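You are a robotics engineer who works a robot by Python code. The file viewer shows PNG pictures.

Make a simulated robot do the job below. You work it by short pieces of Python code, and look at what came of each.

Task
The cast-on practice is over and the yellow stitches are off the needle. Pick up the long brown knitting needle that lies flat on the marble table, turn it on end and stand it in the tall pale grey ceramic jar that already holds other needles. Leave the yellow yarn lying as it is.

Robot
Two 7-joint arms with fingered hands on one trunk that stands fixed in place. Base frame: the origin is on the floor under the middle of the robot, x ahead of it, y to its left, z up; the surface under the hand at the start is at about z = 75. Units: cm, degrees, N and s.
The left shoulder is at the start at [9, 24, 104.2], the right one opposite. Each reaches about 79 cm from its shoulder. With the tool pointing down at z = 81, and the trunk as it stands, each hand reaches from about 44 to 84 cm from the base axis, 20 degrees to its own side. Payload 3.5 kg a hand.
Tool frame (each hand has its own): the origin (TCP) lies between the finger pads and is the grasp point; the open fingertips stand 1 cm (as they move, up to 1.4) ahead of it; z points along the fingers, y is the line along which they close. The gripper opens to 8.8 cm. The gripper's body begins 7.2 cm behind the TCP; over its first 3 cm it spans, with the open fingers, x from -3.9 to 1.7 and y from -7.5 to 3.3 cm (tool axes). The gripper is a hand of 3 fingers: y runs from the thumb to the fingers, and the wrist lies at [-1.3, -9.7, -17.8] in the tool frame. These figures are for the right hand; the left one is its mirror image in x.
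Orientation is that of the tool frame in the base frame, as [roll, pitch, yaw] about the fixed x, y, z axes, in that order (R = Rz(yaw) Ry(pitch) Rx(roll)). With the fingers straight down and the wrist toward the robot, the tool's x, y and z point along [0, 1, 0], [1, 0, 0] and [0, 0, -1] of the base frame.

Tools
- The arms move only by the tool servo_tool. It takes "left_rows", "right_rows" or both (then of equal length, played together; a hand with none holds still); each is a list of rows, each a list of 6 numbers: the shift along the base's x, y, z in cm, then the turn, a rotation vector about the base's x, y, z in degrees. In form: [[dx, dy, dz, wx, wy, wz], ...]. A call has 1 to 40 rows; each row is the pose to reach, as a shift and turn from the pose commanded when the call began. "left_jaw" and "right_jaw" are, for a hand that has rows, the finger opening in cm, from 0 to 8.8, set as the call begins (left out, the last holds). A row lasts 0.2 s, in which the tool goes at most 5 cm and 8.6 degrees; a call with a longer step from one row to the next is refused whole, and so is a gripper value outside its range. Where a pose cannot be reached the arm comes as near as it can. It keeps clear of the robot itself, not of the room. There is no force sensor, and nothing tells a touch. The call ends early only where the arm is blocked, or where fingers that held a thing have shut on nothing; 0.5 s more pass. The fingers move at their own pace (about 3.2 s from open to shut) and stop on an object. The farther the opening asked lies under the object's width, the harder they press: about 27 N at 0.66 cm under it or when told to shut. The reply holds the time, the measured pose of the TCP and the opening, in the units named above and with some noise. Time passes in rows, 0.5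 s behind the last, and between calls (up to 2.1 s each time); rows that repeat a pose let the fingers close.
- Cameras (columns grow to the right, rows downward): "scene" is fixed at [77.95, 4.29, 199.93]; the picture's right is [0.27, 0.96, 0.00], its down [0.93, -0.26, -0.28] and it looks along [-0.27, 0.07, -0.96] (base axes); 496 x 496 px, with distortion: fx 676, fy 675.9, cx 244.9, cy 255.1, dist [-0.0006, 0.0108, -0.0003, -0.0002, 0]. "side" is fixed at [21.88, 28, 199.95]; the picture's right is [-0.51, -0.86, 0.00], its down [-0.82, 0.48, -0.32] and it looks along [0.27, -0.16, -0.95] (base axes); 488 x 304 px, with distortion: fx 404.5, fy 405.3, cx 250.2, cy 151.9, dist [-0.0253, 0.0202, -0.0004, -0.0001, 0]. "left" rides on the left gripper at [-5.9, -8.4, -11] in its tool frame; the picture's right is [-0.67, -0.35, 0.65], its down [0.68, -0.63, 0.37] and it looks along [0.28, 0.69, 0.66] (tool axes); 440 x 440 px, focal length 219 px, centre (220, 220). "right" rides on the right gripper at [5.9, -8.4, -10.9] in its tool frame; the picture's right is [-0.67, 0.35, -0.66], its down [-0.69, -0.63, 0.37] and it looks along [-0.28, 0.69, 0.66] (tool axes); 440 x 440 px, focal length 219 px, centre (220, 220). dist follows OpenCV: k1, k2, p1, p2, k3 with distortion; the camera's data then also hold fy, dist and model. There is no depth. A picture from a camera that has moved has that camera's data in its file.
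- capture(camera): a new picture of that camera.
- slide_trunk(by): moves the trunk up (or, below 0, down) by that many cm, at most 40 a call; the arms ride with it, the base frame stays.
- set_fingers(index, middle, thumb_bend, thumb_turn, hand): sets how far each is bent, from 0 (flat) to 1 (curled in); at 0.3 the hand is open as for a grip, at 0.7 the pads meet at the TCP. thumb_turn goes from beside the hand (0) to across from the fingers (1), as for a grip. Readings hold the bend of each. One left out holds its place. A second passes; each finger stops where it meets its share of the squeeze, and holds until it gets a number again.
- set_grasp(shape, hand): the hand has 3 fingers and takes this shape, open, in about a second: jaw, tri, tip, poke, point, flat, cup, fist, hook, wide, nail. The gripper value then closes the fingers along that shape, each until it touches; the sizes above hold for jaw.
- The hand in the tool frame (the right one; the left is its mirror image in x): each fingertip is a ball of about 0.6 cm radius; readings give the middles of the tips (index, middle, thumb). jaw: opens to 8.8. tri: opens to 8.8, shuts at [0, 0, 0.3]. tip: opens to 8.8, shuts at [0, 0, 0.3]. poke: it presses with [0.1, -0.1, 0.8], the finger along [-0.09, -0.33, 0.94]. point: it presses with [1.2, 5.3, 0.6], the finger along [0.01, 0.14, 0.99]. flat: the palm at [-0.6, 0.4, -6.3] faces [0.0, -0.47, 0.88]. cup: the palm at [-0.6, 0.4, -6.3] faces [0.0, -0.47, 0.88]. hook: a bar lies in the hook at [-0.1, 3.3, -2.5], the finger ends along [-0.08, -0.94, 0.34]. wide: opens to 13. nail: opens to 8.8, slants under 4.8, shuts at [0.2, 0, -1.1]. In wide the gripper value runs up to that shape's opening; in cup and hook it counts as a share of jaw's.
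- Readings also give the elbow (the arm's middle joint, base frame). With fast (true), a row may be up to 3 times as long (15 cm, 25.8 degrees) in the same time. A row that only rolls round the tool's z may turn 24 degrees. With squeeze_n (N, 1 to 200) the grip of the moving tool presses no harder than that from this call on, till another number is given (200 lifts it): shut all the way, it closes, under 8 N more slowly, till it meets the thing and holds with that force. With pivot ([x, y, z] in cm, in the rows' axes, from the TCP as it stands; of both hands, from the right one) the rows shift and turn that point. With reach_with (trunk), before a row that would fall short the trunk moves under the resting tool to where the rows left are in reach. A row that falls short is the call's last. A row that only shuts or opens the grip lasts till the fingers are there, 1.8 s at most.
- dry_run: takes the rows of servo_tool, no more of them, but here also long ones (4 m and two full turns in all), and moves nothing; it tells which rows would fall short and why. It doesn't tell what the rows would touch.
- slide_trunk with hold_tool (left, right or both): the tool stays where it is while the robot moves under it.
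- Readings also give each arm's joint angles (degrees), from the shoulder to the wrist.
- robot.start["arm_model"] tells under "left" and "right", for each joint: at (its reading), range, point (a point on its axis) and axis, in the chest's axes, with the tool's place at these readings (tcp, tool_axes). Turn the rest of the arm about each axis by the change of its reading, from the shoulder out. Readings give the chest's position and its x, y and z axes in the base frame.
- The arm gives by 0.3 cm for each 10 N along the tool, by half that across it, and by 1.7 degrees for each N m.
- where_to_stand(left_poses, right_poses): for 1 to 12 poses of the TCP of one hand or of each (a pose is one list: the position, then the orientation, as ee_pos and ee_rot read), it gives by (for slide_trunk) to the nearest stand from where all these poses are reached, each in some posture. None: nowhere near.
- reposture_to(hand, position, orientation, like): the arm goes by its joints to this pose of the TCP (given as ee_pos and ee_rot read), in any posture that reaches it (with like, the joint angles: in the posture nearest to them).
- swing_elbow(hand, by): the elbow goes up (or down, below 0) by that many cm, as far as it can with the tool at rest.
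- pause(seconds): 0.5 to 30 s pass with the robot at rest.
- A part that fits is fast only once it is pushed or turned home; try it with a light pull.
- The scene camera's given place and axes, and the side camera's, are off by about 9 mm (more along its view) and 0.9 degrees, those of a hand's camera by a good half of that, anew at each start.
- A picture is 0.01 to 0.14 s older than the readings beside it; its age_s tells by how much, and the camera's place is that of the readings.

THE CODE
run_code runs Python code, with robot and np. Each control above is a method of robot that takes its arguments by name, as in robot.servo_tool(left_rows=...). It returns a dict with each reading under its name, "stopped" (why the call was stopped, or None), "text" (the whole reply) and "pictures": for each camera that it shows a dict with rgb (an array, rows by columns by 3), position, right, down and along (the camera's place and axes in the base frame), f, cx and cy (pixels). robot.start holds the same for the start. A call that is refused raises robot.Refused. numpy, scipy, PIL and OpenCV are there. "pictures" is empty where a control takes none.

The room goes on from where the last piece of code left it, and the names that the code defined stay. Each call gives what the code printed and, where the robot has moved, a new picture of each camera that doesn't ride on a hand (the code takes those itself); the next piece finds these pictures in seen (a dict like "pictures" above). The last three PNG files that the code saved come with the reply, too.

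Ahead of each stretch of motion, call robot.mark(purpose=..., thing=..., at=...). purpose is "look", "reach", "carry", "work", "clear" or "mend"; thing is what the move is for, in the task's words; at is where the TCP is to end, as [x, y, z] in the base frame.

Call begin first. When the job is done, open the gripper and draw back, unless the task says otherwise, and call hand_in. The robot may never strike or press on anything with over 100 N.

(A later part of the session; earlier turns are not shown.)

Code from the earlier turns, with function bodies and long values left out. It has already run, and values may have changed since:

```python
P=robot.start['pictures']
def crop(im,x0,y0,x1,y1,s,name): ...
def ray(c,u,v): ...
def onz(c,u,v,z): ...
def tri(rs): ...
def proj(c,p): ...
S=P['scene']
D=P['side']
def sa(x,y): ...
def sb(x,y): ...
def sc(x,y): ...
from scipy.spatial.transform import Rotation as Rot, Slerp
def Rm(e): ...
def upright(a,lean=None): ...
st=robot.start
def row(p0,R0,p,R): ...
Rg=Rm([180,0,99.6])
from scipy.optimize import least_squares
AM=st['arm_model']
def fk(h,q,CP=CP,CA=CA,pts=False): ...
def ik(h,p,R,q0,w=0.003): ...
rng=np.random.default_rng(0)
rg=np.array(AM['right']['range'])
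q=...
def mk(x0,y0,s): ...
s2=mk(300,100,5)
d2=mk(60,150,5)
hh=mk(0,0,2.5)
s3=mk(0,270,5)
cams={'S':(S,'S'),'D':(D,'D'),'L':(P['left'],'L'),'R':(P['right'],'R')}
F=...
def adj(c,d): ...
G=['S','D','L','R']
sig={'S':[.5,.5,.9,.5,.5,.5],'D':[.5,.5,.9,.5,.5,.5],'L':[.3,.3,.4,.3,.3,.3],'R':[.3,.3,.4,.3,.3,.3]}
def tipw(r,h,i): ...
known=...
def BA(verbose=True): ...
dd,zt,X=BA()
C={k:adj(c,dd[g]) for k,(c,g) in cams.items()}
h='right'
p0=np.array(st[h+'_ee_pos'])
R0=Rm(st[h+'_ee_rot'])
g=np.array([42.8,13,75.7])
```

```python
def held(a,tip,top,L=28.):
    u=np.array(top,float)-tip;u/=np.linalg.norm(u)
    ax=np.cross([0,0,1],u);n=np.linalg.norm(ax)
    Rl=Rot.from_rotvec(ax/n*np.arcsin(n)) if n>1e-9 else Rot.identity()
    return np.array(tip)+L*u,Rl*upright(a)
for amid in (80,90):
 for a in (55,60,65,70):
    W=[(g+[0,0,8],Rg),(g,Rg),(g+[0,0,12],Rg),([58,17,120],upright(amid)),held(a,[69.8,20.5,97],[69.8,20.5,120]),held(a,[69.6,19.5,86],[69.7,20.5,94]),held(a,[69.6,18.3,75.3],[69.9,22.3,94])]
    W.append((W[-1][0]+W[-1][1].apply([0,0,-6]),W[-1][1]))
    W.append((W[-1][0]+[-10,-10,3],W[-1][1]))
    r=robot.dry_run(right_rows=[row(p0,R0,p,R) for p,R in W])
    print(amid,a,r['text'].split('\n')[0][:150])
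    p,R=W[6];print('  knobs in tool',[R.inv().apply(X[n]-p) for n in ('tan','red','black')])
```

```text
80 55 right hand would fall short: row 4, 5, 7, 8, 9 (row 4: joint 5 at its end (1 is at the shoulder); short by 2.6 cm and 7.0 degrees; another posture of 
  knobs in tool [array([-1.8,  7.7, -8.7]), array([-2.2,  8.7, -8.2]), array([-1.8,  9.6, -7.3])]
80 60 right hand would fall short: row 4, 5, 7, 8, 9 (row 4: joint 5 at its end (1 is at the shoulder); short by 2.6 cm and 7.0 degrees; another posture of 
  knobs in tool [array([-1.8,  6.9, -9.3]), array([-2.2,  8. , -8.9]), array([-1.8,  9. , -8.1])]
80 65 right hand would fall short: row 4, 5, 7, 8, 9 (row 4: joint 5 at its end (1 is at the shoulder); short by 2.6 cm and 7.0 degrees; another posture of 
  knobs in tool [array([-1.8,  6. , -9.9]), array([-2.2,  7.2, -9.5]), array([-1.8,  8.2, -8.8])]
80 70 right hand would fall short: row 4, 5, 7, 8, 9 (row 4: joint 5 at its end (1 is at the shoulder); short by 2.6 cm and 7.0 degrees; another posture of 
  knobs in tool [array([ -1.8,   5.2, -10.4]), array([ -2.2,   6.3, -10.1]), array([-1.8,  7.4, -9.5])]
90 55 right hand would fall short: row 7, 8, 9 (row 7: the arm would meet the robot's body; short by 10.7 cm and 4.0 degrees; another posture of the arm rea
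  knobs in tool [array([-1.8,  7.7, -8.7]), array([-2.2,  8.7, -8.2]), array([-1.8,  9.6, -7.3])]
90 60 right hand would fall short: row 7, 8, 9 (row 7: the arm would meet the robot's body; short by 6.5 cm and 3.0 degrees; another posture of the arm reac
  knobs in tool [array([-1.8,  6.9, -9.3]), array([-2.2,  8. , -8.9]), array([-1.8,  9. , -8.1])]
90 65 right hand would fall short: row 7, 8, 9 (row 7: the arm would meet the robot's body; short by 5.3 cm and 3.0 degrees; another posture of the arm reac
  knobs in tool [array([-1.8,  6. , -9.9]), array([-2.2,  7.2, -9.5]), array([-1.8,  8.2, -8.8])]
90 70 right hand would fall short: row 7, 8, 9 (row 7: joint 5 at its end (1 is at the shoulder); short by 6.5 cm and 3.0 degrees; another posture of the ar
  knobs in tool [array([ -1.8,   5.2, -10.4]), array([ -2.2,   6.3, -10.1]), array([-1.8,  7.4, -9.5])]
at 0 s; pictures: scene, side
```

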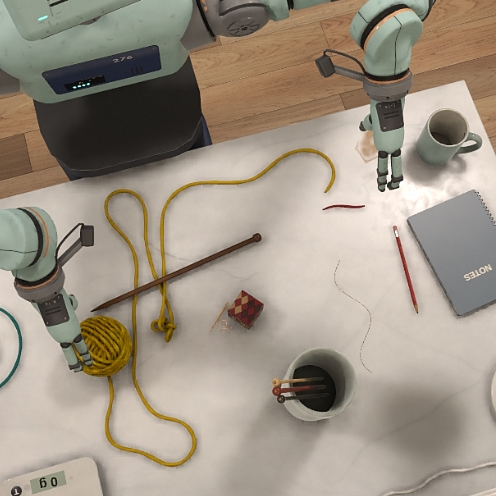

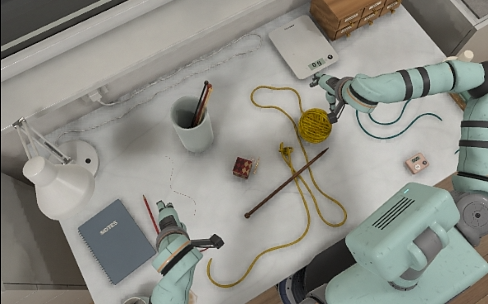

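```python
def interp(W,n=6):
    out=[]
    for (pa,Ra),(pb,Rb) in zip(W[:-1],W[1:]):
        s=Slerp([0,1],Rot.concatenate([Ra,Rb]))
        for t in np.linspace(0,1,n+1)[1:]:out.append((np.array(pa)*(1-t)+np.array(pb)*t,s(t)))
    return out
def ikm(h,p,R,q0):
    rg=np.array(AM[h]['range']);mid=rg.mean(1);hw=(rg[:,1]-rg[:,0])/2
    def f(q):
        pp,T=fk(h,q)
        return np.r_[pp-p,0.3*(Rot.from_matrix(T)*R.inv()).as_rotvec(degrees=True),0.004*(q-q0),0.1*((q-mid)/hw)**5]
    s=least_squares(f,np.clip(q0,rg[:,0]+1.1,rg[:,1]-1.1),bounds=(rg[:,0]+1,rg[:,1]-1),max_nfev=40)
    return s.x,np.linalg.norm(s.fun[:6])
sols=[]
for i in range(24):
    q,e=ikm('left',g,Rg,rng.uniform(rg[:,0],rg[:,1]))
    if e<0.2:
        for _ in range(3):q,e=ikm('left',g,Rg,q)
        if all(np.abs(q-s).max()>25 for s in sols):sols.append(q)
for q0 in sols:
  print('grasp',q0,fk('left',q0,pts=True)[2][3])
  for a in (0,30):
    W=[(g,Rg),(g+[0,0,12],Rg),held(a,[69.8,20.5,97],[69.8,20.5,120]),held(a,[69.6,18.3,75.3],[69.9,22.3,94])]
    q=q0
    for i,(p,R) in enumerate(interp(W,4)):
        q,e=ikm('left',p,R,q)
        if i in(5,7,11):print('   ',a,i,q,round(e,2),fk('left',q,pts=True)[2][3])
```

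```text
grasp [ 131.1   34.  -139.6  135.1 -162.6   72.   -42.4] [ 38.8  24.5 119. ]
    0 5 [ 164.1   65.9 -138.3  131.5 -162.5   63.6 -120.2] 0.0 [ 24.6  37.5 130.1]
    0 7 [ 145.3   77.9 -116.5   89.  -161.7   -6.7 -161.8] 0.01 [ 26.4  43.  123.9]
    0 11 [  77.6   79.7  -59.9   92.  -163.   -14.5 -171. ] 3.53 [ 28.   48.6 106.4]
    30 5 [ 165.8   53.3 -136.6  123.6 -142.3   72.7 -126.9] 0.0 [ 25.6  31.2 132.5]
    30 7 [ 162.9   61.5 -137.5   96.3 -160.8   37.2 -164.1] 0.0 [ 25.7  35.4 130.6]
    30 11 [ 123.5   75.3 -107.1  103.1 -163.    39.8 -171. ] 5.41 [ 30.6  43.4 118.1]
grasp [ 22.    6.3 -23.1 134.1 111.9 137.1 159.6] [15.4 25.3 74.6]
    0 5 [ 66.7  -5.7   9.1 130.4 118.  132.1  83.3] 0.01 [33.7 15.4 86.9]
    0 7 [101.1   3.2  50.7  88.7 163.  115.1  15.2] 0.01 [ 40.6  16.3 103.9]
    0 11 [ 95.2 -14.2  89.6  99.1 163.  121.  -18.5] 0.0 [37.  10.1 97.2]
    30 5 [ 70.9  -4.4   1.  122.4  92.6 141.9  82.5] 0.0 [34.9 15.  88.8]
    30 7 [ 89.3   9.5  17.7  95.6 152.7  92.7  59.6] 0.0 [40.5 19.8 99. ]
    30 11 [ 73.  -22.   48.3 108.9 163.   72.6  38. ] 0.79 [31.6  8.7 88.8]
grasp [ 108.5   51.1 -115.5  136.    65.3  -94.4  161.7] [ 38.8  35.2 110.3]
    0 5 [ 133.2   77.3 -100.1  132.5   61.   -80.9   78.7] 0.01 [ 28.5  43.3 121.3]
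    0 7 [ 145.2   78.  -116.2   89.1   14.     6.6   15.8] 0.01 [ 26.4  43.  123.8]
    0 11 [ 59.1  70.9 -36.7  98.1  -3.3   0.5   3.5] 0.0 [27.6 48.3 99.5]
    30 5 [ 136.    66.2  -99.1  124.5   82.8 -102.2   88.3] 0.0 [ 31.5  38.4 123.2]
    30 7 [ 139.1   71.1 -100.8   97.1   48.5  -50.4   10.4] 0.01 [ 29.4  40.3 123.7]
    30 11 [105.3  74.6 -94.3 109.6   8.6 -59.   51.2] 0.0 [ 31.7  44.7 112.5]
grasp [  15.3  -13.   -15.4  133.7   14.  -123.1   54.1] [11.2 16.1 75.1]
    0 5 [  65.4   12.5   -0.8  130.3   50.9 -136.2   22.5] 0.0 [35.7 24.3 87.6]
    0 7 [ 85.3  29.3  15.7  87.8  77.2 -88.5 -74.4] 0.01 [ 40.2  30.2 100.1]
    0 11 [ 53.8  13.7  26.3  97.7  81.4 -71.4 -98.7] 0.0 [31.5 27.9 83.2]
    30 5 [  71.2    3.9   -4.   122.4   38.3 -151.2   29. ] 0.0 [36.3 18.9 89.3]
    30 7 [ 87.7  38.8 -11.   95.5  44.3 -85.7 -36.4] 0.01 [ 39.7  33.1 102.7]
    30 11 [ 52.6  34.8  -8.2 107.7  22.7 -59.6 -30.4] 0.0 [31.2 36.7 86.6]
grasp [  81.9   55.9  -87.2  136.4   69.3 -113.4  150.7] [ 35.8  40.4 100.3]
    0 5 [107.2  75.9 -69.  132.4  65.4 -93.   70.8] 0.01 [ 31.   44.7 114.5]
    0 7 [ 97.3  72.8 -44.2  88.6  96.9 -34.4 -71.3] 0.03 [ 31.9  44.7 111.9]
    0 11 [ 60.1  71.8 -38.6  98.1  70.9   1.4 -70.2] 0.0 [ 27.6  48.4 100. ]
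    30 5 [ 113.4   64.9  -71.8  124.4   85.3 -120.2   86.1] 0.0 [ 34.7  39.9 115.9]
    30 7 [120.2  70.6 -73.9  97.1  51.4 -59.3  -1.3] 0.01 [ 32.1  41.5 118.6]
    30 11 [ 87.   73.1 -70.2 109.4  11.4 -57.6  35.6] 0.0 [ 31.5  45.9 107.1]
at 0 s; pictures: none, as the robot has not moved
```

```python
h='left';p0=np.array(st[h+'_ee_pos']);R0=Rm(st[h+'_ee_rot'])
def dry(W):
    r=robot.dry_run(left_rows=[row(p0,R0,p,R) for p,R in W]);return r['text'].split('\n')[0][:260]
print(dry([(g,Rg)]))
for via in ([46,33,95],[48,28,98],[50,25,95],[52,28,98],[55,25,95],[45,34,88],[48,30,90],[50,22,88]):
    W=[(via,Rm([180,0,92])),(g+[0,0,8],Rg),(g,Rg),(g+[0,0,12],Rg),held(20,[69.8,20.5,97],[69.8,20.5,120]),held(20,[69.6,18.3,75.3],[69.9,22.3,94])]
    print(via,dry(W))
```

```text
left hand would fall short: row 1 (row 1: joint 1, 2 at its end (1 is at the shoulder); short by 7.2 cm and 2.0 degrees; another posture of the arm reaches the last pose; with reach_with the robot looks for a place from which the rows are in reach)
[46, 33, 95] every row is in reach
[48, 28, 98] every row is in reach
[50, 25, 95] every row is in reach
[52, 28, 98] every row is in reach
[55, 25, 95] every row is in reach
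[45, 34, 88] every row is in reach
[48, 30, 90] every row is in reach
[50, 22, 88] every row is in reach
at 0 s; pictures: scene, side
```

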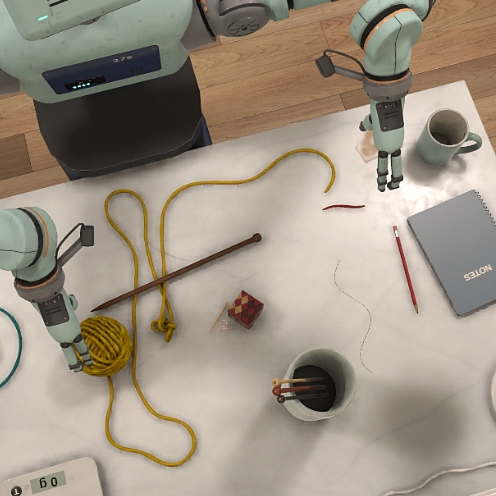

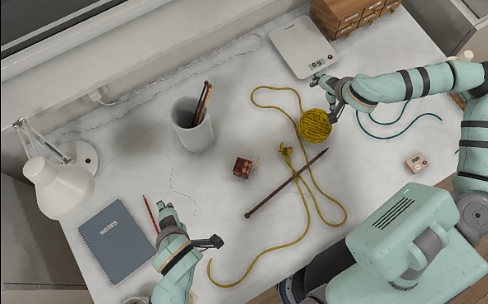

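```python
from math import comb
def bez(Pn,t):
    n=len(Pn)-1;return sum(comb(n,i)*(1-t)**(n-i)*t**i*np.array(p,float) for i,p in enumerate(Pn))
def ease(n):
    t=np.linspace(0,1,n+1)[1:];return t*t*(3-2*t)
cur=[np.array([43.03,36.13,106.35]),Rm([180,0,90])]
def rows_of(W):return [row(cur[0],cur[1],p,R) for p,R in W]
def go(W,**kw):
    r=robot.servo_tool(left_rows=rows_of(W),**kw)
    cur[0]=np.array(W[-1][0],float);cur[1]=W[-1][1]
    print(r['text']);return r
def chk(W):return robot.dry_run(left_rows=rows_of(W))['text'].split('\n')[0]
g=np.array([42.9,12.5,75.7]);Rg=Rm([180,0,99.7])
pre=g+[0,0,8]
sl=Slerp([0,1],Rot.concatenate([cur[1],Rg]))
W=[(bez([cur[0],[48,32,93],[44.5,15,90],pre],t),sl(t)) for t in ease(16)]
t=chk(W+[(g,Rg),(g+[0,0,10],Rg),held(20,[69.8,20.5,97],[69.8,20.5,120]),held(20,[69.6,18.3,75.3],[69.9,22.3,94])]);print(t)
if t.startswith('every'):
    robot.mark(purpose='reach',thing='long brown knitting needle',at=[float(v) for v in g])
    r1=go(W,left_jaw=3.0)
    print(r1['pictures'].keys())
    c1=robot.capture(camera='left');L1=c1['pictures']['left']
    crop(L1['rgb'],0,0,440,440,2.5,'a.png')
```

```text
every row is in reach
clock: 4.7
left_ee_pos: [42.69, 12.32, 83.76]
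left_ee_rot: [179.9, -0.1, 99.6]
left_finger_gap: 3.05
left_shape: jaw
left_bend: [0.56, 0.56, 0.56, 1.0]
left_fingertips: [[-0.47, 2.18, 0.31], [0.93, 2.13, 0.4], [0.04, -2.08, 0.22]]
left_joint angles: [78.9, 55.5, -65.0, 141.9, 94.7, -135.2, 155.1]
left_elbow: [35.64, 40.39, 99.95]
right_ee_pos: [55.1, -13.5, 99.22]
right_ee_rot: [-179.9, 0.1, 90.1]
right_finger_gap: 8.77
right_shape: jaw
right_bend: [0.3, 0.3, 0.3, 0.97]
right_fingertips: [[0.54, 4.96, 0.22], [-0.92, 5.04, 0.29], [-0.06, -4.95, 0.08]]
right_joint angles: [116.9, 68.4, -80.1, 114.9, -132.5, 92.8, -131.9]
right_elbow: [33.47, -41.25, 116.95]
left joints allow a turn about the tool's z of: [180.0, -10.0]
trunk travel left (down, up): [-13.7, 31.8]
chest position: [5.28, 0.05, 105.27]
chest axes: [[0.964, 0.0, -0.2659], [0.0, 1.0, 0.0001], [0.2659, -0.0001, 0.964]]
dict_keys([])
at 5 s; pictures: scene, side, a.png
```

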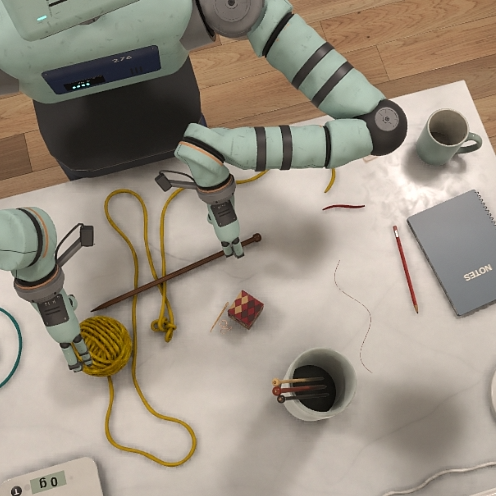

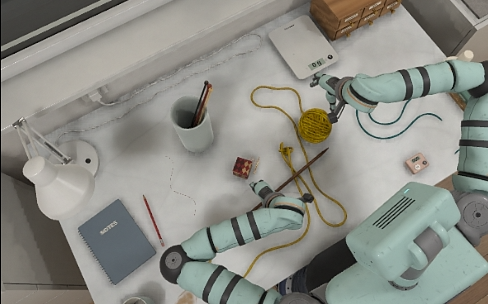

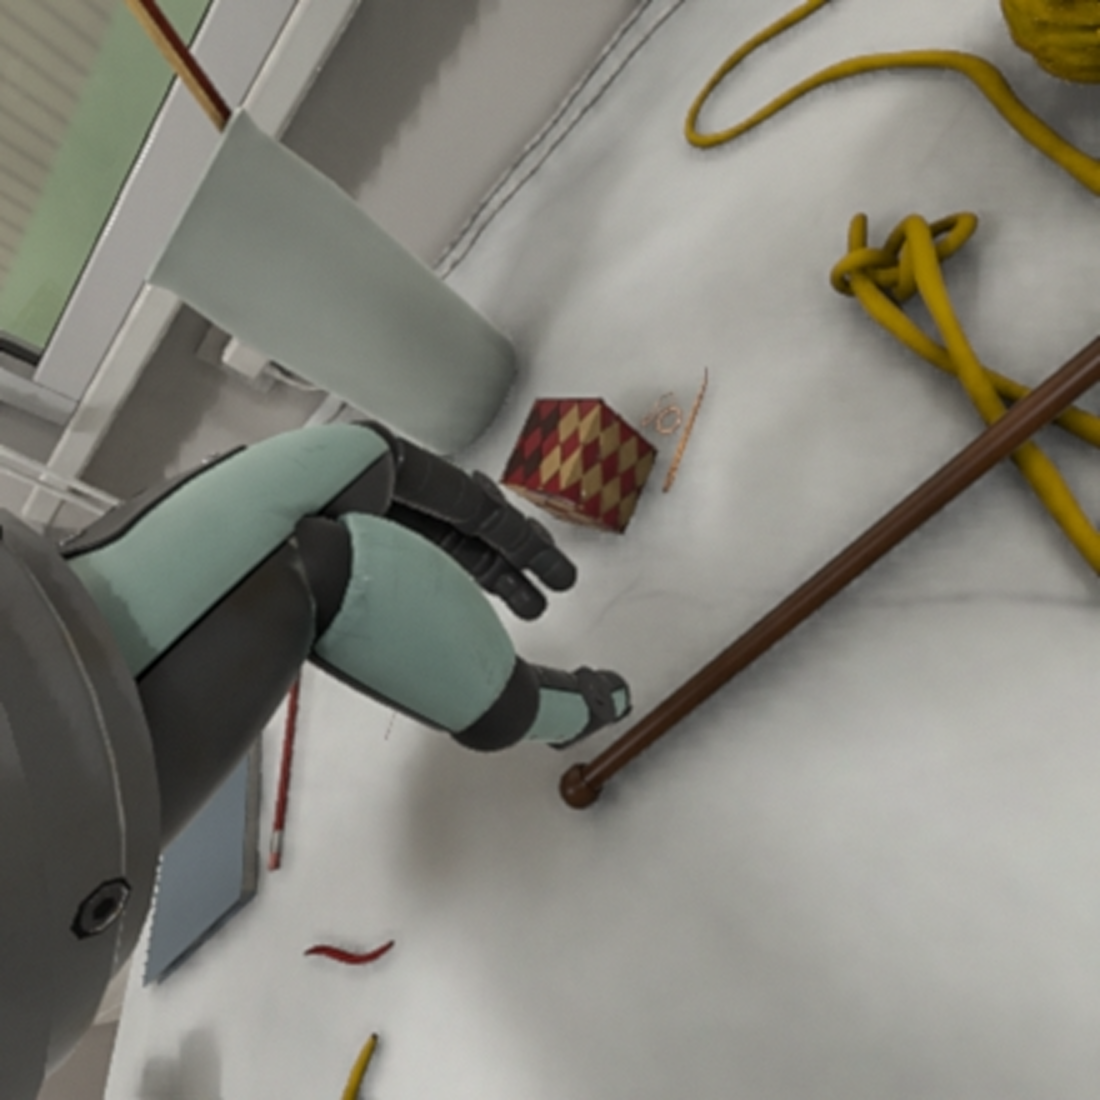

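```python
def grab(cam,n=6):
    cs=[robot.capture(camera=cam) for _ in range(n)]
    c=dict(cs[0]['pictures'][cam])
    for k in ('position','right','down','along'):c[k]=np.mean([x['pictures'][cam][k] for x in cs],0)
    c['rgb']=np.mean([x['pictures'][cam]['rgb'] for x in cs],0).astype(np.uint8)
    return c,cs
L1,cs=grab('left')
np.set_printoptions(precision=2)
print(cs[0]['text']);print([x['pictures']['left']['position'] for x in cs])
S1=seen['scene'];D1=seen['side']
crop(L1['rgb'],180,130,320,340,5,'a.png')
crop(P['left']['rgb'],360,100,440,200,8,'b.png')
crop(S1['rgb'],190,190,290,340,7,'c.png')
```

```text
taken
[array([35.54,  5.17, 94.57]), array([35.54,  5.17, 94.57]), array([35.54,  5.17, 94.57]), array([35.54,  5.17, 94.57]), array([35.54,  5.17, 94.57]), array([35.54,  5.17, 94.57])]
at 5 s; pictures: a.png, b.png, c.png
```

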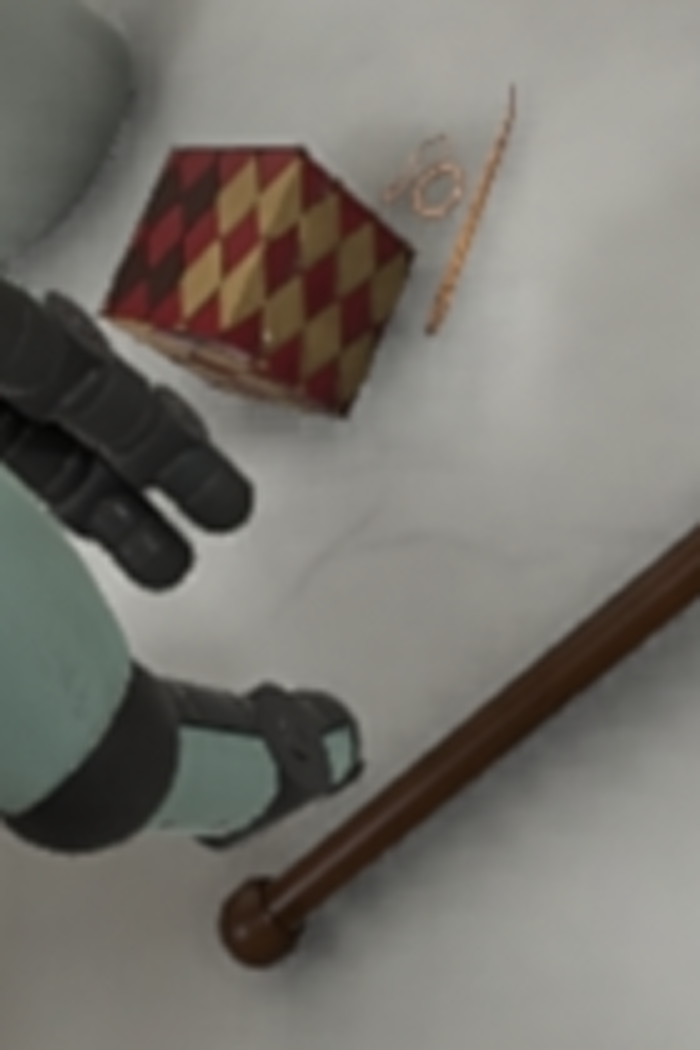

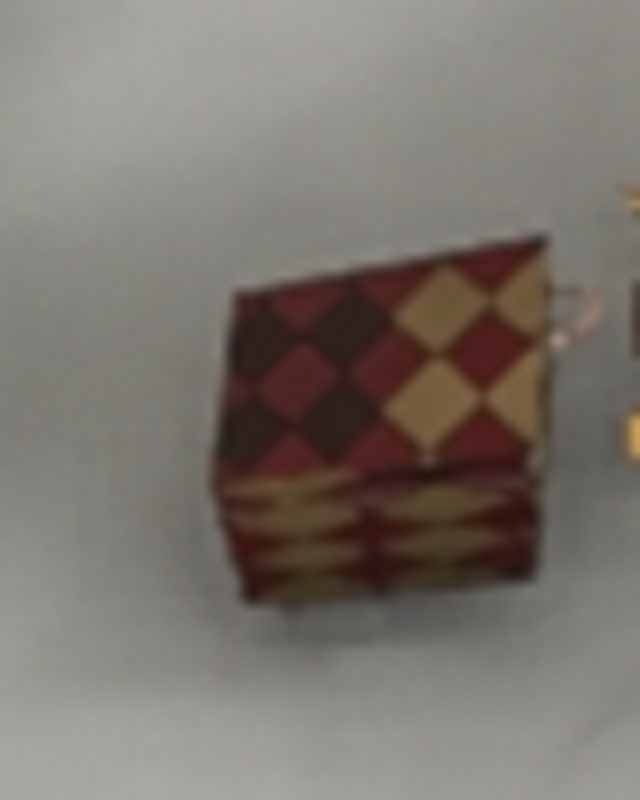

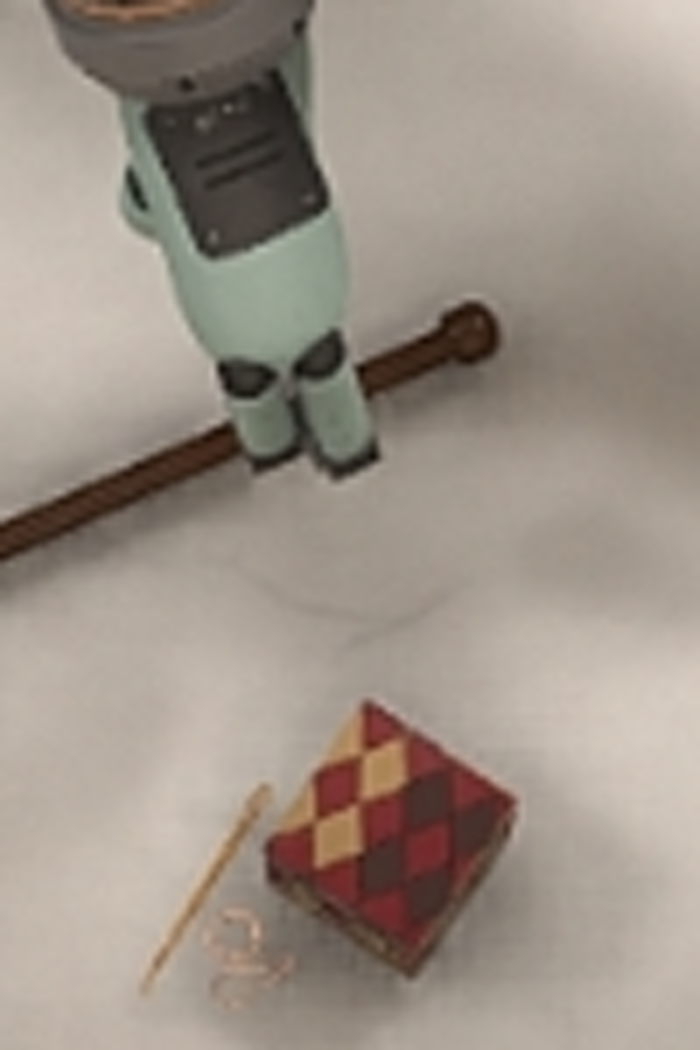

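```python
la=mk(180,130,5);lb=mk(360,100,8);s4=mk(190,190,7)
cams['L1']=(L1,'L')
def add(n,**o):F[n][1].update(o)
add('knob',L1=la(260,922));add('pend',L1=hh(274,868));add('yend',L1=hh(374,1035));add('r1',L1=hh(395,942));add('r2',L1=hh(304,953));add('thr',L1=hh(386,739))
add('bx1',L1=la(250,326),L=lb(541,455),S=s4(366,699));add('bx2',L1=la(103,315),L=lb(213,482),S=s4(517,800));add('bx3',L1=la(173,149),L=lb(236,293),S=s4(417,948));add('bx4',L1=la(303,147),L=lb(548,235),S=s4(266,846))
F['bb1']=(0,{'L1':la(348,418),'L':lb(536,579)})
F['dia']=(None,{'L1':la(222,227),'L':lb(438,355),'S':s4(361,800)})
F['n1']=(0.1,{'L1':la(430,334),'S':s4(266,785),'D':sb(523,570)})
F['n2']=(0.1,{'L1':la(514,85),'S':s4(142,997),'D':sb(547,485)})
known+=[('L1',tipw(r1,'left',0),la(220,498),1),('L1',tipw(r1,'left',1),la(160,558),1),('L1',tipw(r1,'left',2),la(322,728),1.5)]
dd,zt,X=BA()
C={k:adj(c,dd[g_]) for k,(c,g_) in cams.items()}
for k,p,uv,s in known:print(k,proj(C[k],p)-np.array(uv))
for n in F:print(n,{k:proj(C[k],X[n])-uv for k,uv in F[n][1].items()})
# shaft: intersect planes
def plane(c,a,b):
    o,r=ray(c,*a);_,r2=ray(c,*b);n=np.cross(r,r2);return o,n/np.linalg.norm(n)
oS,nS=plane(C['S'],sa(935,337),sa(104,708))
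for uv in (la(260,922),la(500,732),la(690,574),hh(1000,443),hh(1090,370)):
    o,r=ray(C['L1'],*uv);p=o+r*((oS-o)@nS)/(r@nS);print(p,np.linalg.norm(p-o))
```

```text
cost 63.37096309222754 213 table 75.06462944875811 0.15840492321201496
{'S': array([ 1.09, -0.14,  0.04, -0.25,  0.48,  0.16]), 'D': array([-0.14,  0.01,  0.69,  0.36, -0.48,  0.18]), 'L': array([-0.2 ,  0.39, -0.67, -0.5 , -0.19,  0.17]), 'R': array([ 0.53, -0.4 ,  0.55, -0.04, -0.15,  0.04])}
knob [41.68 18.95 75.96] [0.14 0.13 0.2 ]
tip [ 47.57 -14.75  76.67] [0.17 0.19 0.95]
black [ 73.47  12.59 103.53] [0.15 0.17 0.43]
red [ 72.24  12.34 103.27] [0.15 0.17 0.43]
tan [ 71.08  12.57 103.59] [0.15 0.17 0.43]
ball [ 54.86 -13.77  79.64] [0.14 0.14 0.51]
ptip [63.97 43.78 75.35] [0.22 0.17 0.22]
pend [46.59 45.31 75.46] [0.21 0.15 0.19]
yend [36.24 34.51 75.35] [0.17 0.13 0.17]
r1 [39.5  32.93 75.15] [0.17 0.13 0.17]
r2 [40.97 41.08 75.35] [0.19 0.15 0.18]
nb1 [45.85 48.1  75.69] [0.22 0.18 0.34]
nb2 [66.41 50.88 76.06] [0.24 0.19 0.26]
nb3 [43.73 62.52 75.97] [0.27 0.24 0.3 ]
stain [32.22 44.4  75.07] [0.21 0.15 0.19]
thr [50.17 33.   75.09] [0.18 0.13 0.17]
bx1 [51.81 12.85 79.28] [0.15 0.12 0.19]
bx2 [55.34 16.15 79.77] [0.14 0.11 0.18]
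bx3 [58.38 12.65 79.83] [0.14 0.11 0.18]
bx4 [54.77  9.61 79.87] [0.13 0.11 0.18]
disp [ 74.8  -28.08  76.72] [0.23 0.27 0.73]
bb1 [51.78 13.15 75.06] [0.14 0.11 0.17]
dia [54.38 12.22 79.94] [0.14 0.12 0.19]
n1 [52.22 10.31 75.15] [0.15 0.11 0.18]
n2 [56.95  5.55 75.2 ] [0.15 0.11 0.18]
R [-0.87  0.6 ]
R [-0.04  0.59]
R [ 3.65 -1.4 ]
L [-0.71  0.35]
L [-0.84  0.02]
L [-4.39 -5.77]
S [-0.06 -1.57]
S [ 0.76 -1.04]
D [1.93 3.93]
L1 [ 0.54 -0.36]
L1 [1.52 0.43]
L1 [-1.92  2.9 ]
knob {'S': array([ 0.26, -0.34]), 'D': array([0.08, 0.21]), 'L1': array([ 0.12, -0.22])}
tip {'S': array([0.03, 0.34]), 'D': array([ 0.03, -1.05]), 'R': array([-0.22,  0.12])}
black {'S': array([0.07, 0.01]), 'D': array([ 0.14, -0.02])}
red {'S': array([0.04, 0.  ]), 'D': array([ 0.08, -0.01])}
tan {'S': array([0.03, 0.  ]), 'D': array([ 0.05, -0.01])}
ball {'S': array([-0.23, -0.05]), 'D': array([-0.1 ,  0.72]), 'R': array([ 0.08, -0.15])}
ptip {'S': array([-0.27, -0.11]), 'D': array([ 0.01, -0.05]), 'L': array([-0.59, -0.02])}
pend {'S': array([0.14, 0.7 ]), 'L': array([0.26, 0.08]), 'L1': array([-0.11,  0.19])}
yend {'S': array([ 0.35, -0.28]), 'D': array([ 0.18, -0.15]), 'L': array([-0.04, -0.31]), 'L1': array([0.11, 0.15])}
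r1 {'S': array([ 0.15, -0.04]), 'L': array([ 0.11, -0.45]), 'L1': array([-0.19,  0.18])}
r2 {'S': array([-0.4 , -0.12]), 'L': array([-0.39,  0.43]), 'L1': array([ 0.28, -0.22])}
nb1 {'S': array([-0.09, -0.41]), 'D': array([0.03, 0.18]), 'L': array([-0.2 , -0.42])}
nb2 {'S': array([0.27, 0.08]), 'D': array([0.9 , 0.34]), 'L': array([-0.1 , -0.16])}
nb3 {'S': array([-1.1 ,  0.39]), 'D': array([-0.24, -0.1 ]), 'L': array([-0.69,  0.45])}
stain {'S': array([0.44, 0.1 ]), 'L': array([ 0.26, -0.04])}
thr {'S': array([-0.03,  0.36]), 'D': array([-0.04,  0.02]), 'L': array([ 0.25, 11.08]), 'L1': array([-0.07, -0.36])}
bx1 {'S': array([-1.37,  1.36]), 'D': array([-0.54, -0.06]), 'L': array([ 0.14, -0.36]), 'L1': array([-0.34,  1.94])}
bx2 {'S': array([-0.16, -0.15]), 'D': array([-0.2 , -0.38]), 'L': array([0.08, 0.8 ]), 'L1': array([-0.04, -0.33])}
bx3 {'S': array([ 0.11, -0.15]), 'D': array([-0.05,  0.13]), 'L': array([-0.07,  0.07]), 'L1': array([ 0.14, -0.21])}
bx4 {'S': array([ 0.  , -0.24]), 'D': array([-0.72,  0.72]), 'L': array([-0.12,  0.03]), 'L1': array([ 0.23, -0.34])}
disp {'S': array([0.09, 0.02]), 'D': array([ 0.19, -0.04])}
bb1 {'L1': array([-0.05, -0.12]), 'L': array([0.07, 0.14])}
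dia {'L1': array([-0.15,  0.88]), 'L': array([ 0.03, -0.62]), 'S': array([-0.18,  0.37])}
n1 {'L1': array([ 0.27, -0.24]), 'S': array([ 0.45, -0.48]), 'D': array([-0.28, -0.19])}
n2 {'L1': array([0.11, 0.24]), 'S': array([ 0.16, -0.02]), 'D': array([ 0.18, -2.6 ])}
[41.69 19.02 75.9 ] 24.50263038100037
[42.72 12.61 75.78] 22.01836615586578
[43.48  8.15 75.85] 21.19336903946386
[44.8   0.31 75.9 ] 22.086311687611214
[45.27 -2.55 75.89] 23.11377276566363
at 5 s; pictures: none, as the robot has not moved
```

```python
def line(p,R,n):
    sl=Slerp([0,1],Rot.concatenate([cur[1],R]));a=cur[0].copy()
    return [(a+(np.array(p)-a)*t,sl(t)) for t in ease(n)]
W=line(cur[0]+[0.03,0,-7.45],Rg,7)
t=chk(W);print(t)
if t.startswith('every'):
    r2=go(W)
    L2,_=grab('left',2)
    crop(L2['rgb'],0,0,440,440,2.5,'a.png');crop(L2['rgb'],160,170,320,320,7,'b.png')
```

```text
every row is in reach
clock: 6.4
left_ee_pos: [42.65, 12.49, 76.28]
left_ee_rot: [179.9, -0.1, 99.6]
left_finger_gap: 3.05
left_shape: jaw
left_bend: [0.56, 0.56, 0.56, 1.0]
left_fingertips: [[-0.47, 2.18, 0.31], [0.93, 2.13, 0.4], [0.04, -2.08, 0.22]]
left_joint angles: [66.4, 51.8, -69.2, 137.3, 73.7, -128.6, 147.0]
left_elbow: [33.17, 40.57, 94.0]
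right_ee_pos: [55.1, -13.5, 99.22]
right_ee_rot: [-179.9, 0.1, 90.1]
right_finger_gap: 8.77
right_shape: jaw
right_bend: [0.3, 0.3, 0.3, 0.97]
right_fingertips: [[0.54, 4.96, 0.22], [-0.92, 5.04, 0.29], [-0.06, -4.95, 0.08]]
right_joint angles: [116.9, 68.4, -80.1, 114.9, -132.5, 92.8, -131.9]
right_elbow: [33.47, -41.25, 116.95]
left joints allow a turn about the tool's z of: [340.0, -10.0]
trunk travel left (down, up): [-13.7, 31.8]
chest position: [5.28, 0.06, 105.27]
chest axes: [[0.964, 0.0, -0.2659], [0.0, 1.0, 0.0], [0.2659, 0.0, 0.964]]
at 6 s; pictures: scene, side, a.png, b.png
```

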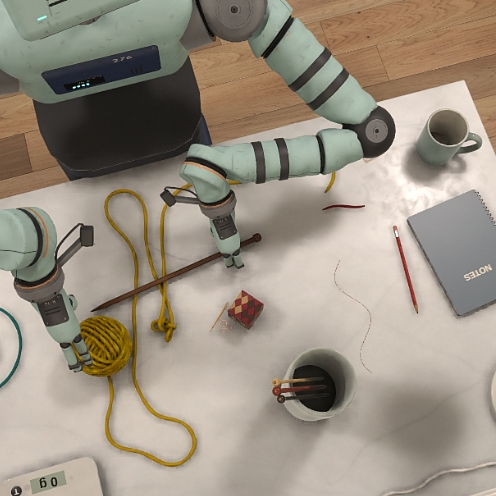

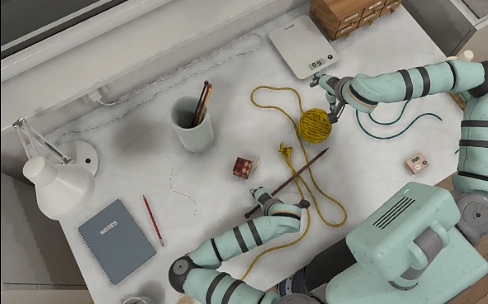

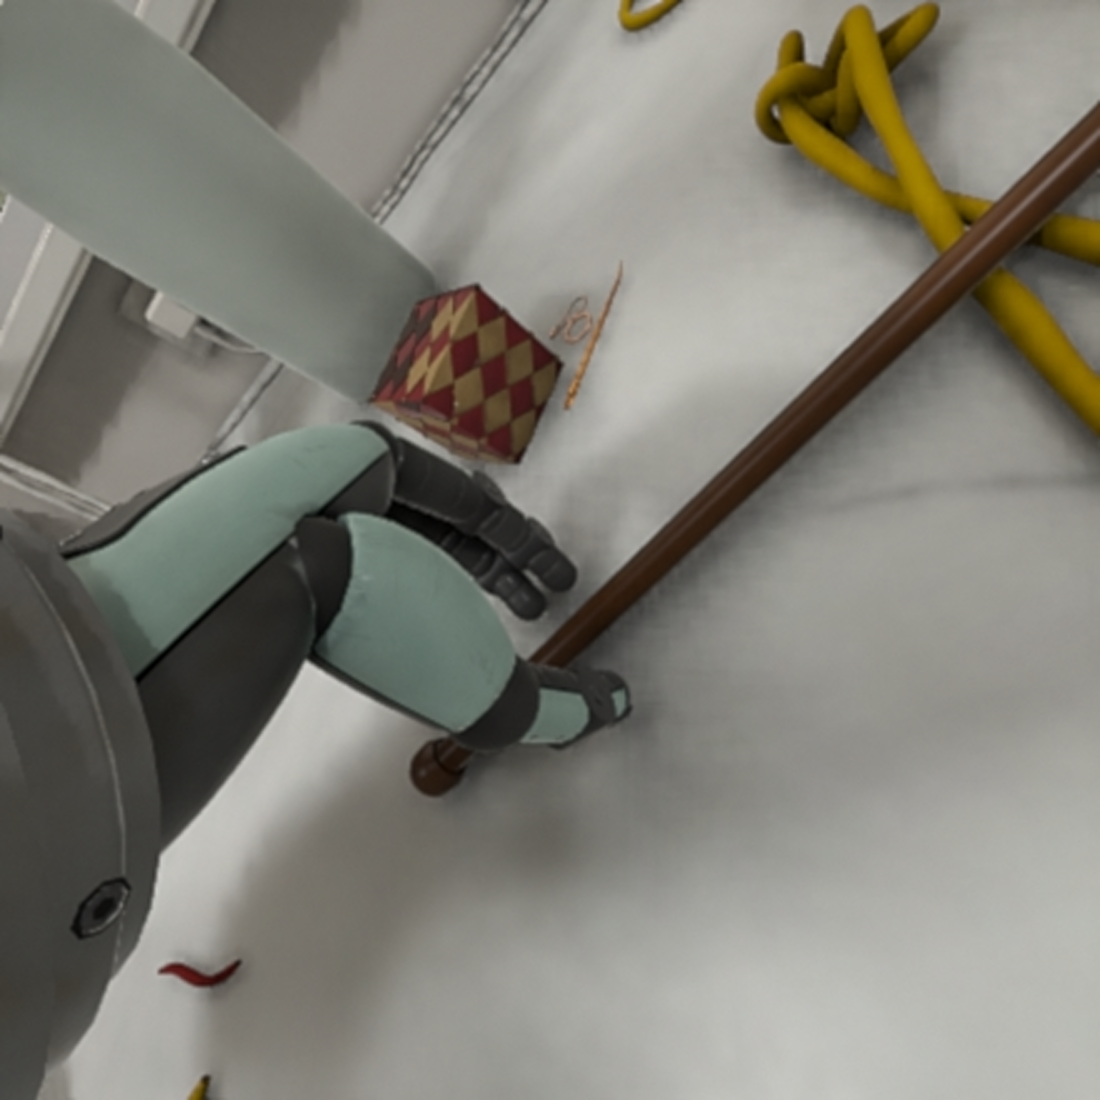

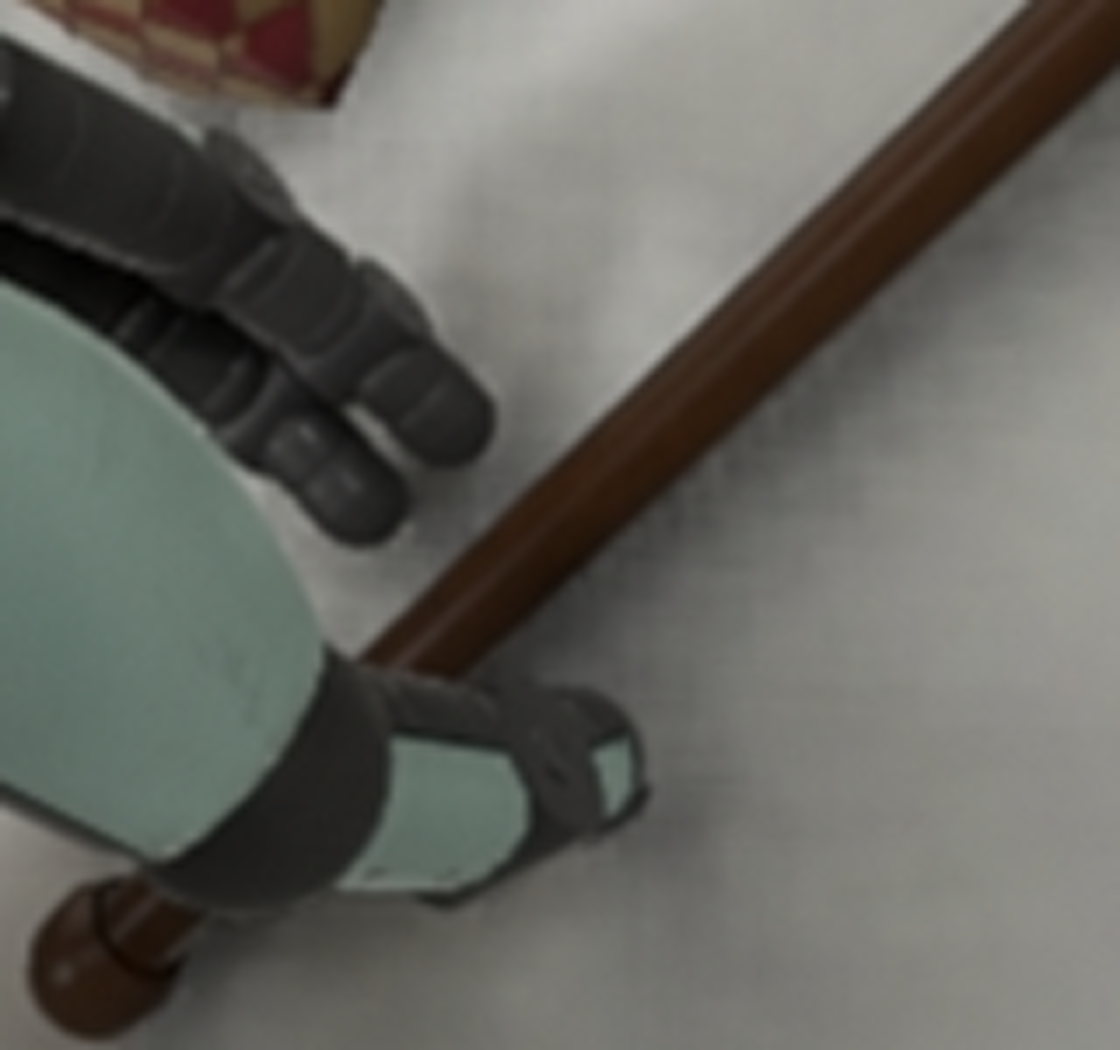

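```python
lc=mk(160,170,7)
cams['L2']=(L2,'L')
add('knob',L2=lc(105,962));add('yend',L2=hh(206,1076));add('r1',L2=hh(242,961));add('r2',L2=hh(158,971));add('bb1',L2=lc(336,107));add('n1',L2=hh(567,409));add('n2',L2=hh(622,261));add('bx2',L2=hh(369,401));add('bx3',L2=hh(418,301));add('bx4',L2=hh(478,284))
F['thr'][1].pop('L');F['n2'][1].pop('D');F.pop('bx1')
dd,zt,X=BA(False)
C={k:adj(c,dd[g_]) for k,(c,g_) in cams.items()}
print(zt,dd['L'],X['knob'],X['tip'],X['bb1'],X['n1'])
oS,nS=plane(C['S'],sa(935,337),sa(104,708))
Rt=Rm(r2['left_ee_rot']);pt=np.array(r2['left_ee_pos'])
for uv in (lc(105,962),lc(500,578),lc(750,338),lc(1050,55),hh(1050,184)):
    o,r=ray(C['L2'],*uv);p=o+r*((oS-o)@nS)/(r@nS);print(p,Rt.inv().apply(p-pt))
print(Rt.inv().apply(L2['position']-pt))
```

```text
74.97161371054395 [-0.21  0.22 -0.64 -1.07 -0.12  0.15] [41.56 19.03 75.87] [ 47.55 -14.74  76.29] [51.72 13.25 74.94] [52.15 10.4  75.02]
[41.55 19.12 75.8 ] [6.72 0.02 0.49]
[42.74 12.39 75.93] [-0.11  0.07  0.35]
[43.34  8.92 75.96] [-3.63  0.09  0.31]
[43.95  5.37 75.97] [-7.24  0.1   0.3 ]
[45.17 -1.71 75.98] [-14.43   0.12   0.27]
[ -5.95  -8.31 -10.85]
at 6 s; pictures: none, as the robot has not moved
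```

```python
p=cur[0]+[0.04,0,-0.28]
r3=go([(p,Rg),(p,Rg),(p,Rg)],left_jaw=0.0,squeeze_n=15)
L3,_=grab('left',2)
crop(L3['rgb'],0,0,440,440,2.5,'a.png');crop(L3['rgb'],160,170,320,320,7,'b.png')
```

```text
clock: 7.5
left_ee_pos: [42.76, 12.41, 76.01]
left_ee_rot: [179.9, -0.1, 99.6]
left_finger_gap: 0.77
left_shape: jaw
left_bend: [0.67, 0.67, 0.65, 1.0]
left_fingertips: [[-0.54, 0.92, 0.4], [0.95, 0.96, 0.34], [-0.06, -1.16, 0.23]]
left_joint angles: [66.1, 51.8, -69.2, 136.9, 72.9, -127.9, 146.4]
left_elbow: [32.95, 40.98, 93.88]
right_ee_pos: [55.1, -13.5, 99.22]
right_ee_rot: [-179.9, 0.1, 90.1]
right_finger_gap: 8.77
right_shape: jaw
right_bend: [0.3, 0.3, 0.3, 0.97]
right_fingertips: [[0.54, 4.96, 0.22], [-0.92, 5.04, 0.29], [-0.06, -4.95, 0.08]]
right_joint angles: [116.9, 68.4, -80.1, 114.9, -132.5, 92.8, -131.9]
right_elbow: [33.28, -41.03, 117.21]
left joints allow a turn about the tool's z of: [340.0, -10.0]
trunk travel left (down, up): [-13.7, 31.8]
chest position: [5.27, 0.06, 105.27]
chest axes: [[0.964, 0.0, -0.2659], [0.0, 1.0, 0.0], [0.2659, 0.0, 0.964]]
at 8 s; pictures: scene, side, a.png, b.png
```

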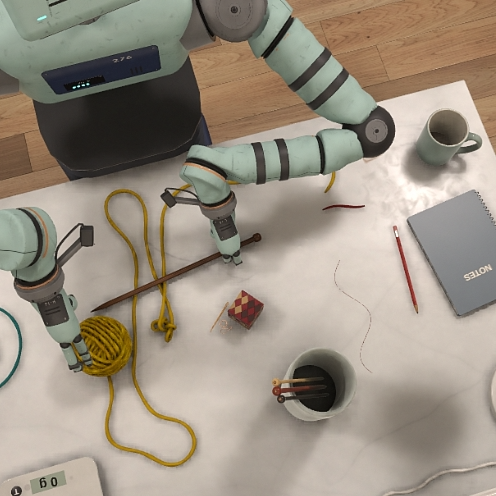

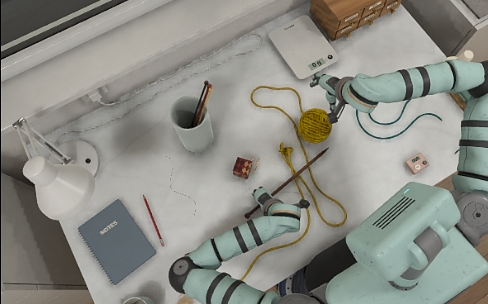

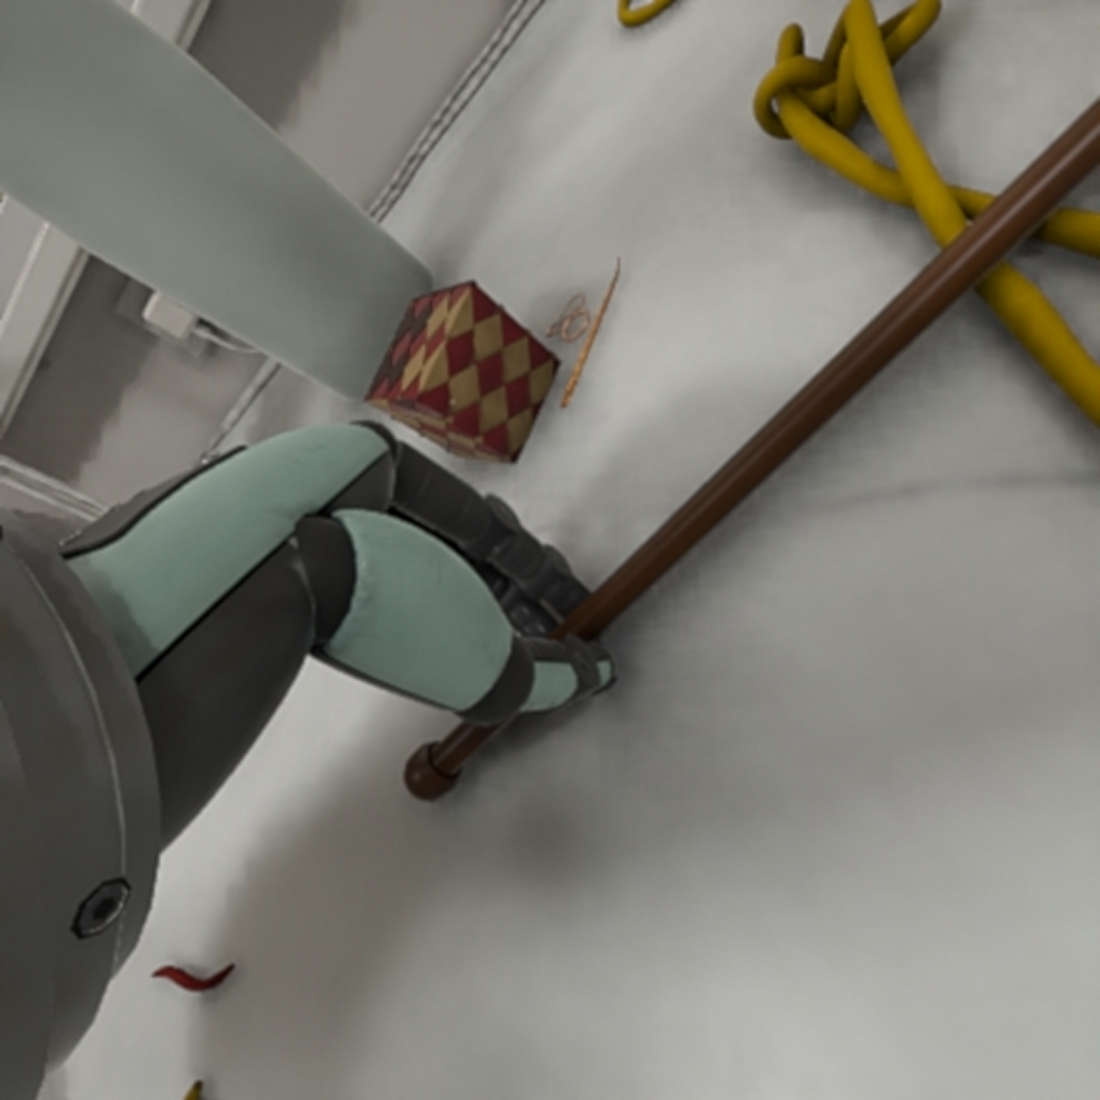

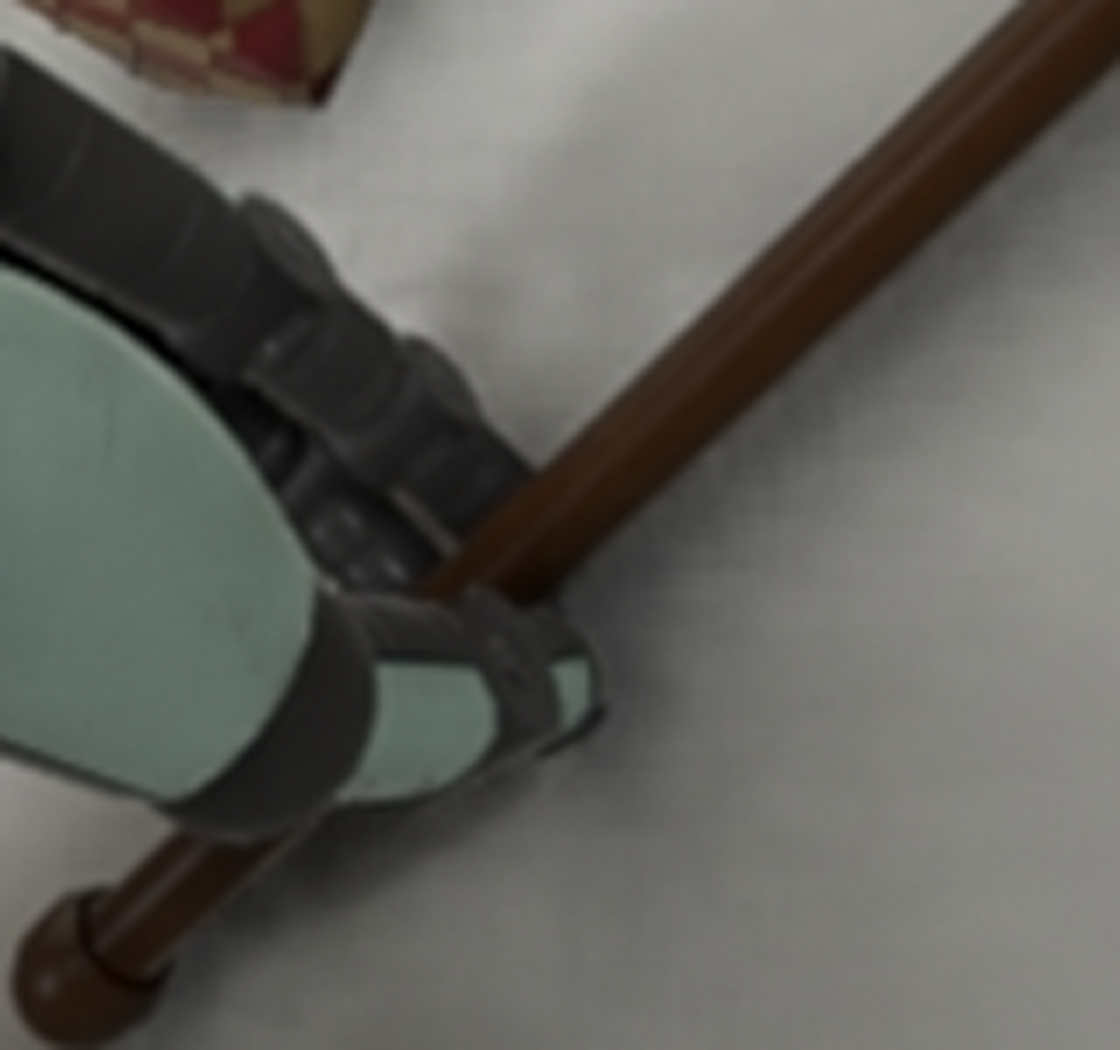

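```python
robot.mark(purpose='carry',thing='long brown knitting needle, into the tall pale grey jar',at=[70.0,24.0,103.0])
W=line(cur[0]+[0,0,7],Rg,8)
t=chk(W);print(t)
if t.startswith('every'):
    r4=go(W)
    L4,_=grab('left',2);R4,_=grab('right',2)
    crop(L4['rgb'],0,0,440,440,2.5,'a.png');crop(R4['rgb'],0,0,440,440,2.5,'b.png')
```

```text
every row is in reach
clock: 9.7
left_ee_pos: [42.67, 12.53, 83.08]
left_ee_rot: [179.9, -0.1, 99.6]
left_finger_gap: 0.02
left_shape: jaw
left_bend: [0.71, 0.71, 0.72, 1.0]
left_fingertips: [[-0.47, 0.27, 0.33], [0.84, 0.32, 0.21], [0.1, -0.28, 0.07]]
left_joint angles: [77.4, 55.0, -64.6, 141.8, 93.6, -135.8, 154.9]
left_elbow: [35.58, 40.41, 99.08]
right_ee_pos: [55.1, -13.5, 99.23]
right_ee_rot: [-179.9, 0.1, 90.1]
right_finger_gap: 8.77
right_shape: jaw
right_bend: [0.3, 0.3, 0.3, 0.97]
right_fingertips: [[0.54, 4.96, 0.22], [-0.92, 5.04, 0.29], [-0.06, -4.95, 0.08]]
right_joint angles: [117.2, 68.5, -80.0, 114.9, -132.4, 93.0, -132.0]
right_elbow: [33.31, -41.18, 116.93]
left joints allow a turn about the tool's z of: [200.0, -10.0]
trunk travel left (down, up): [-13.7, 31.8]
chest position: [5.37, -0.02, 105.01]
chest axes: [[0.9635, 0.0, -0.2677], [0.0, 1.0, 0.0], [0.2677, 0.0, 0.9635]]
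at 10 s; pictures: scene, side, a.png, b.png
```

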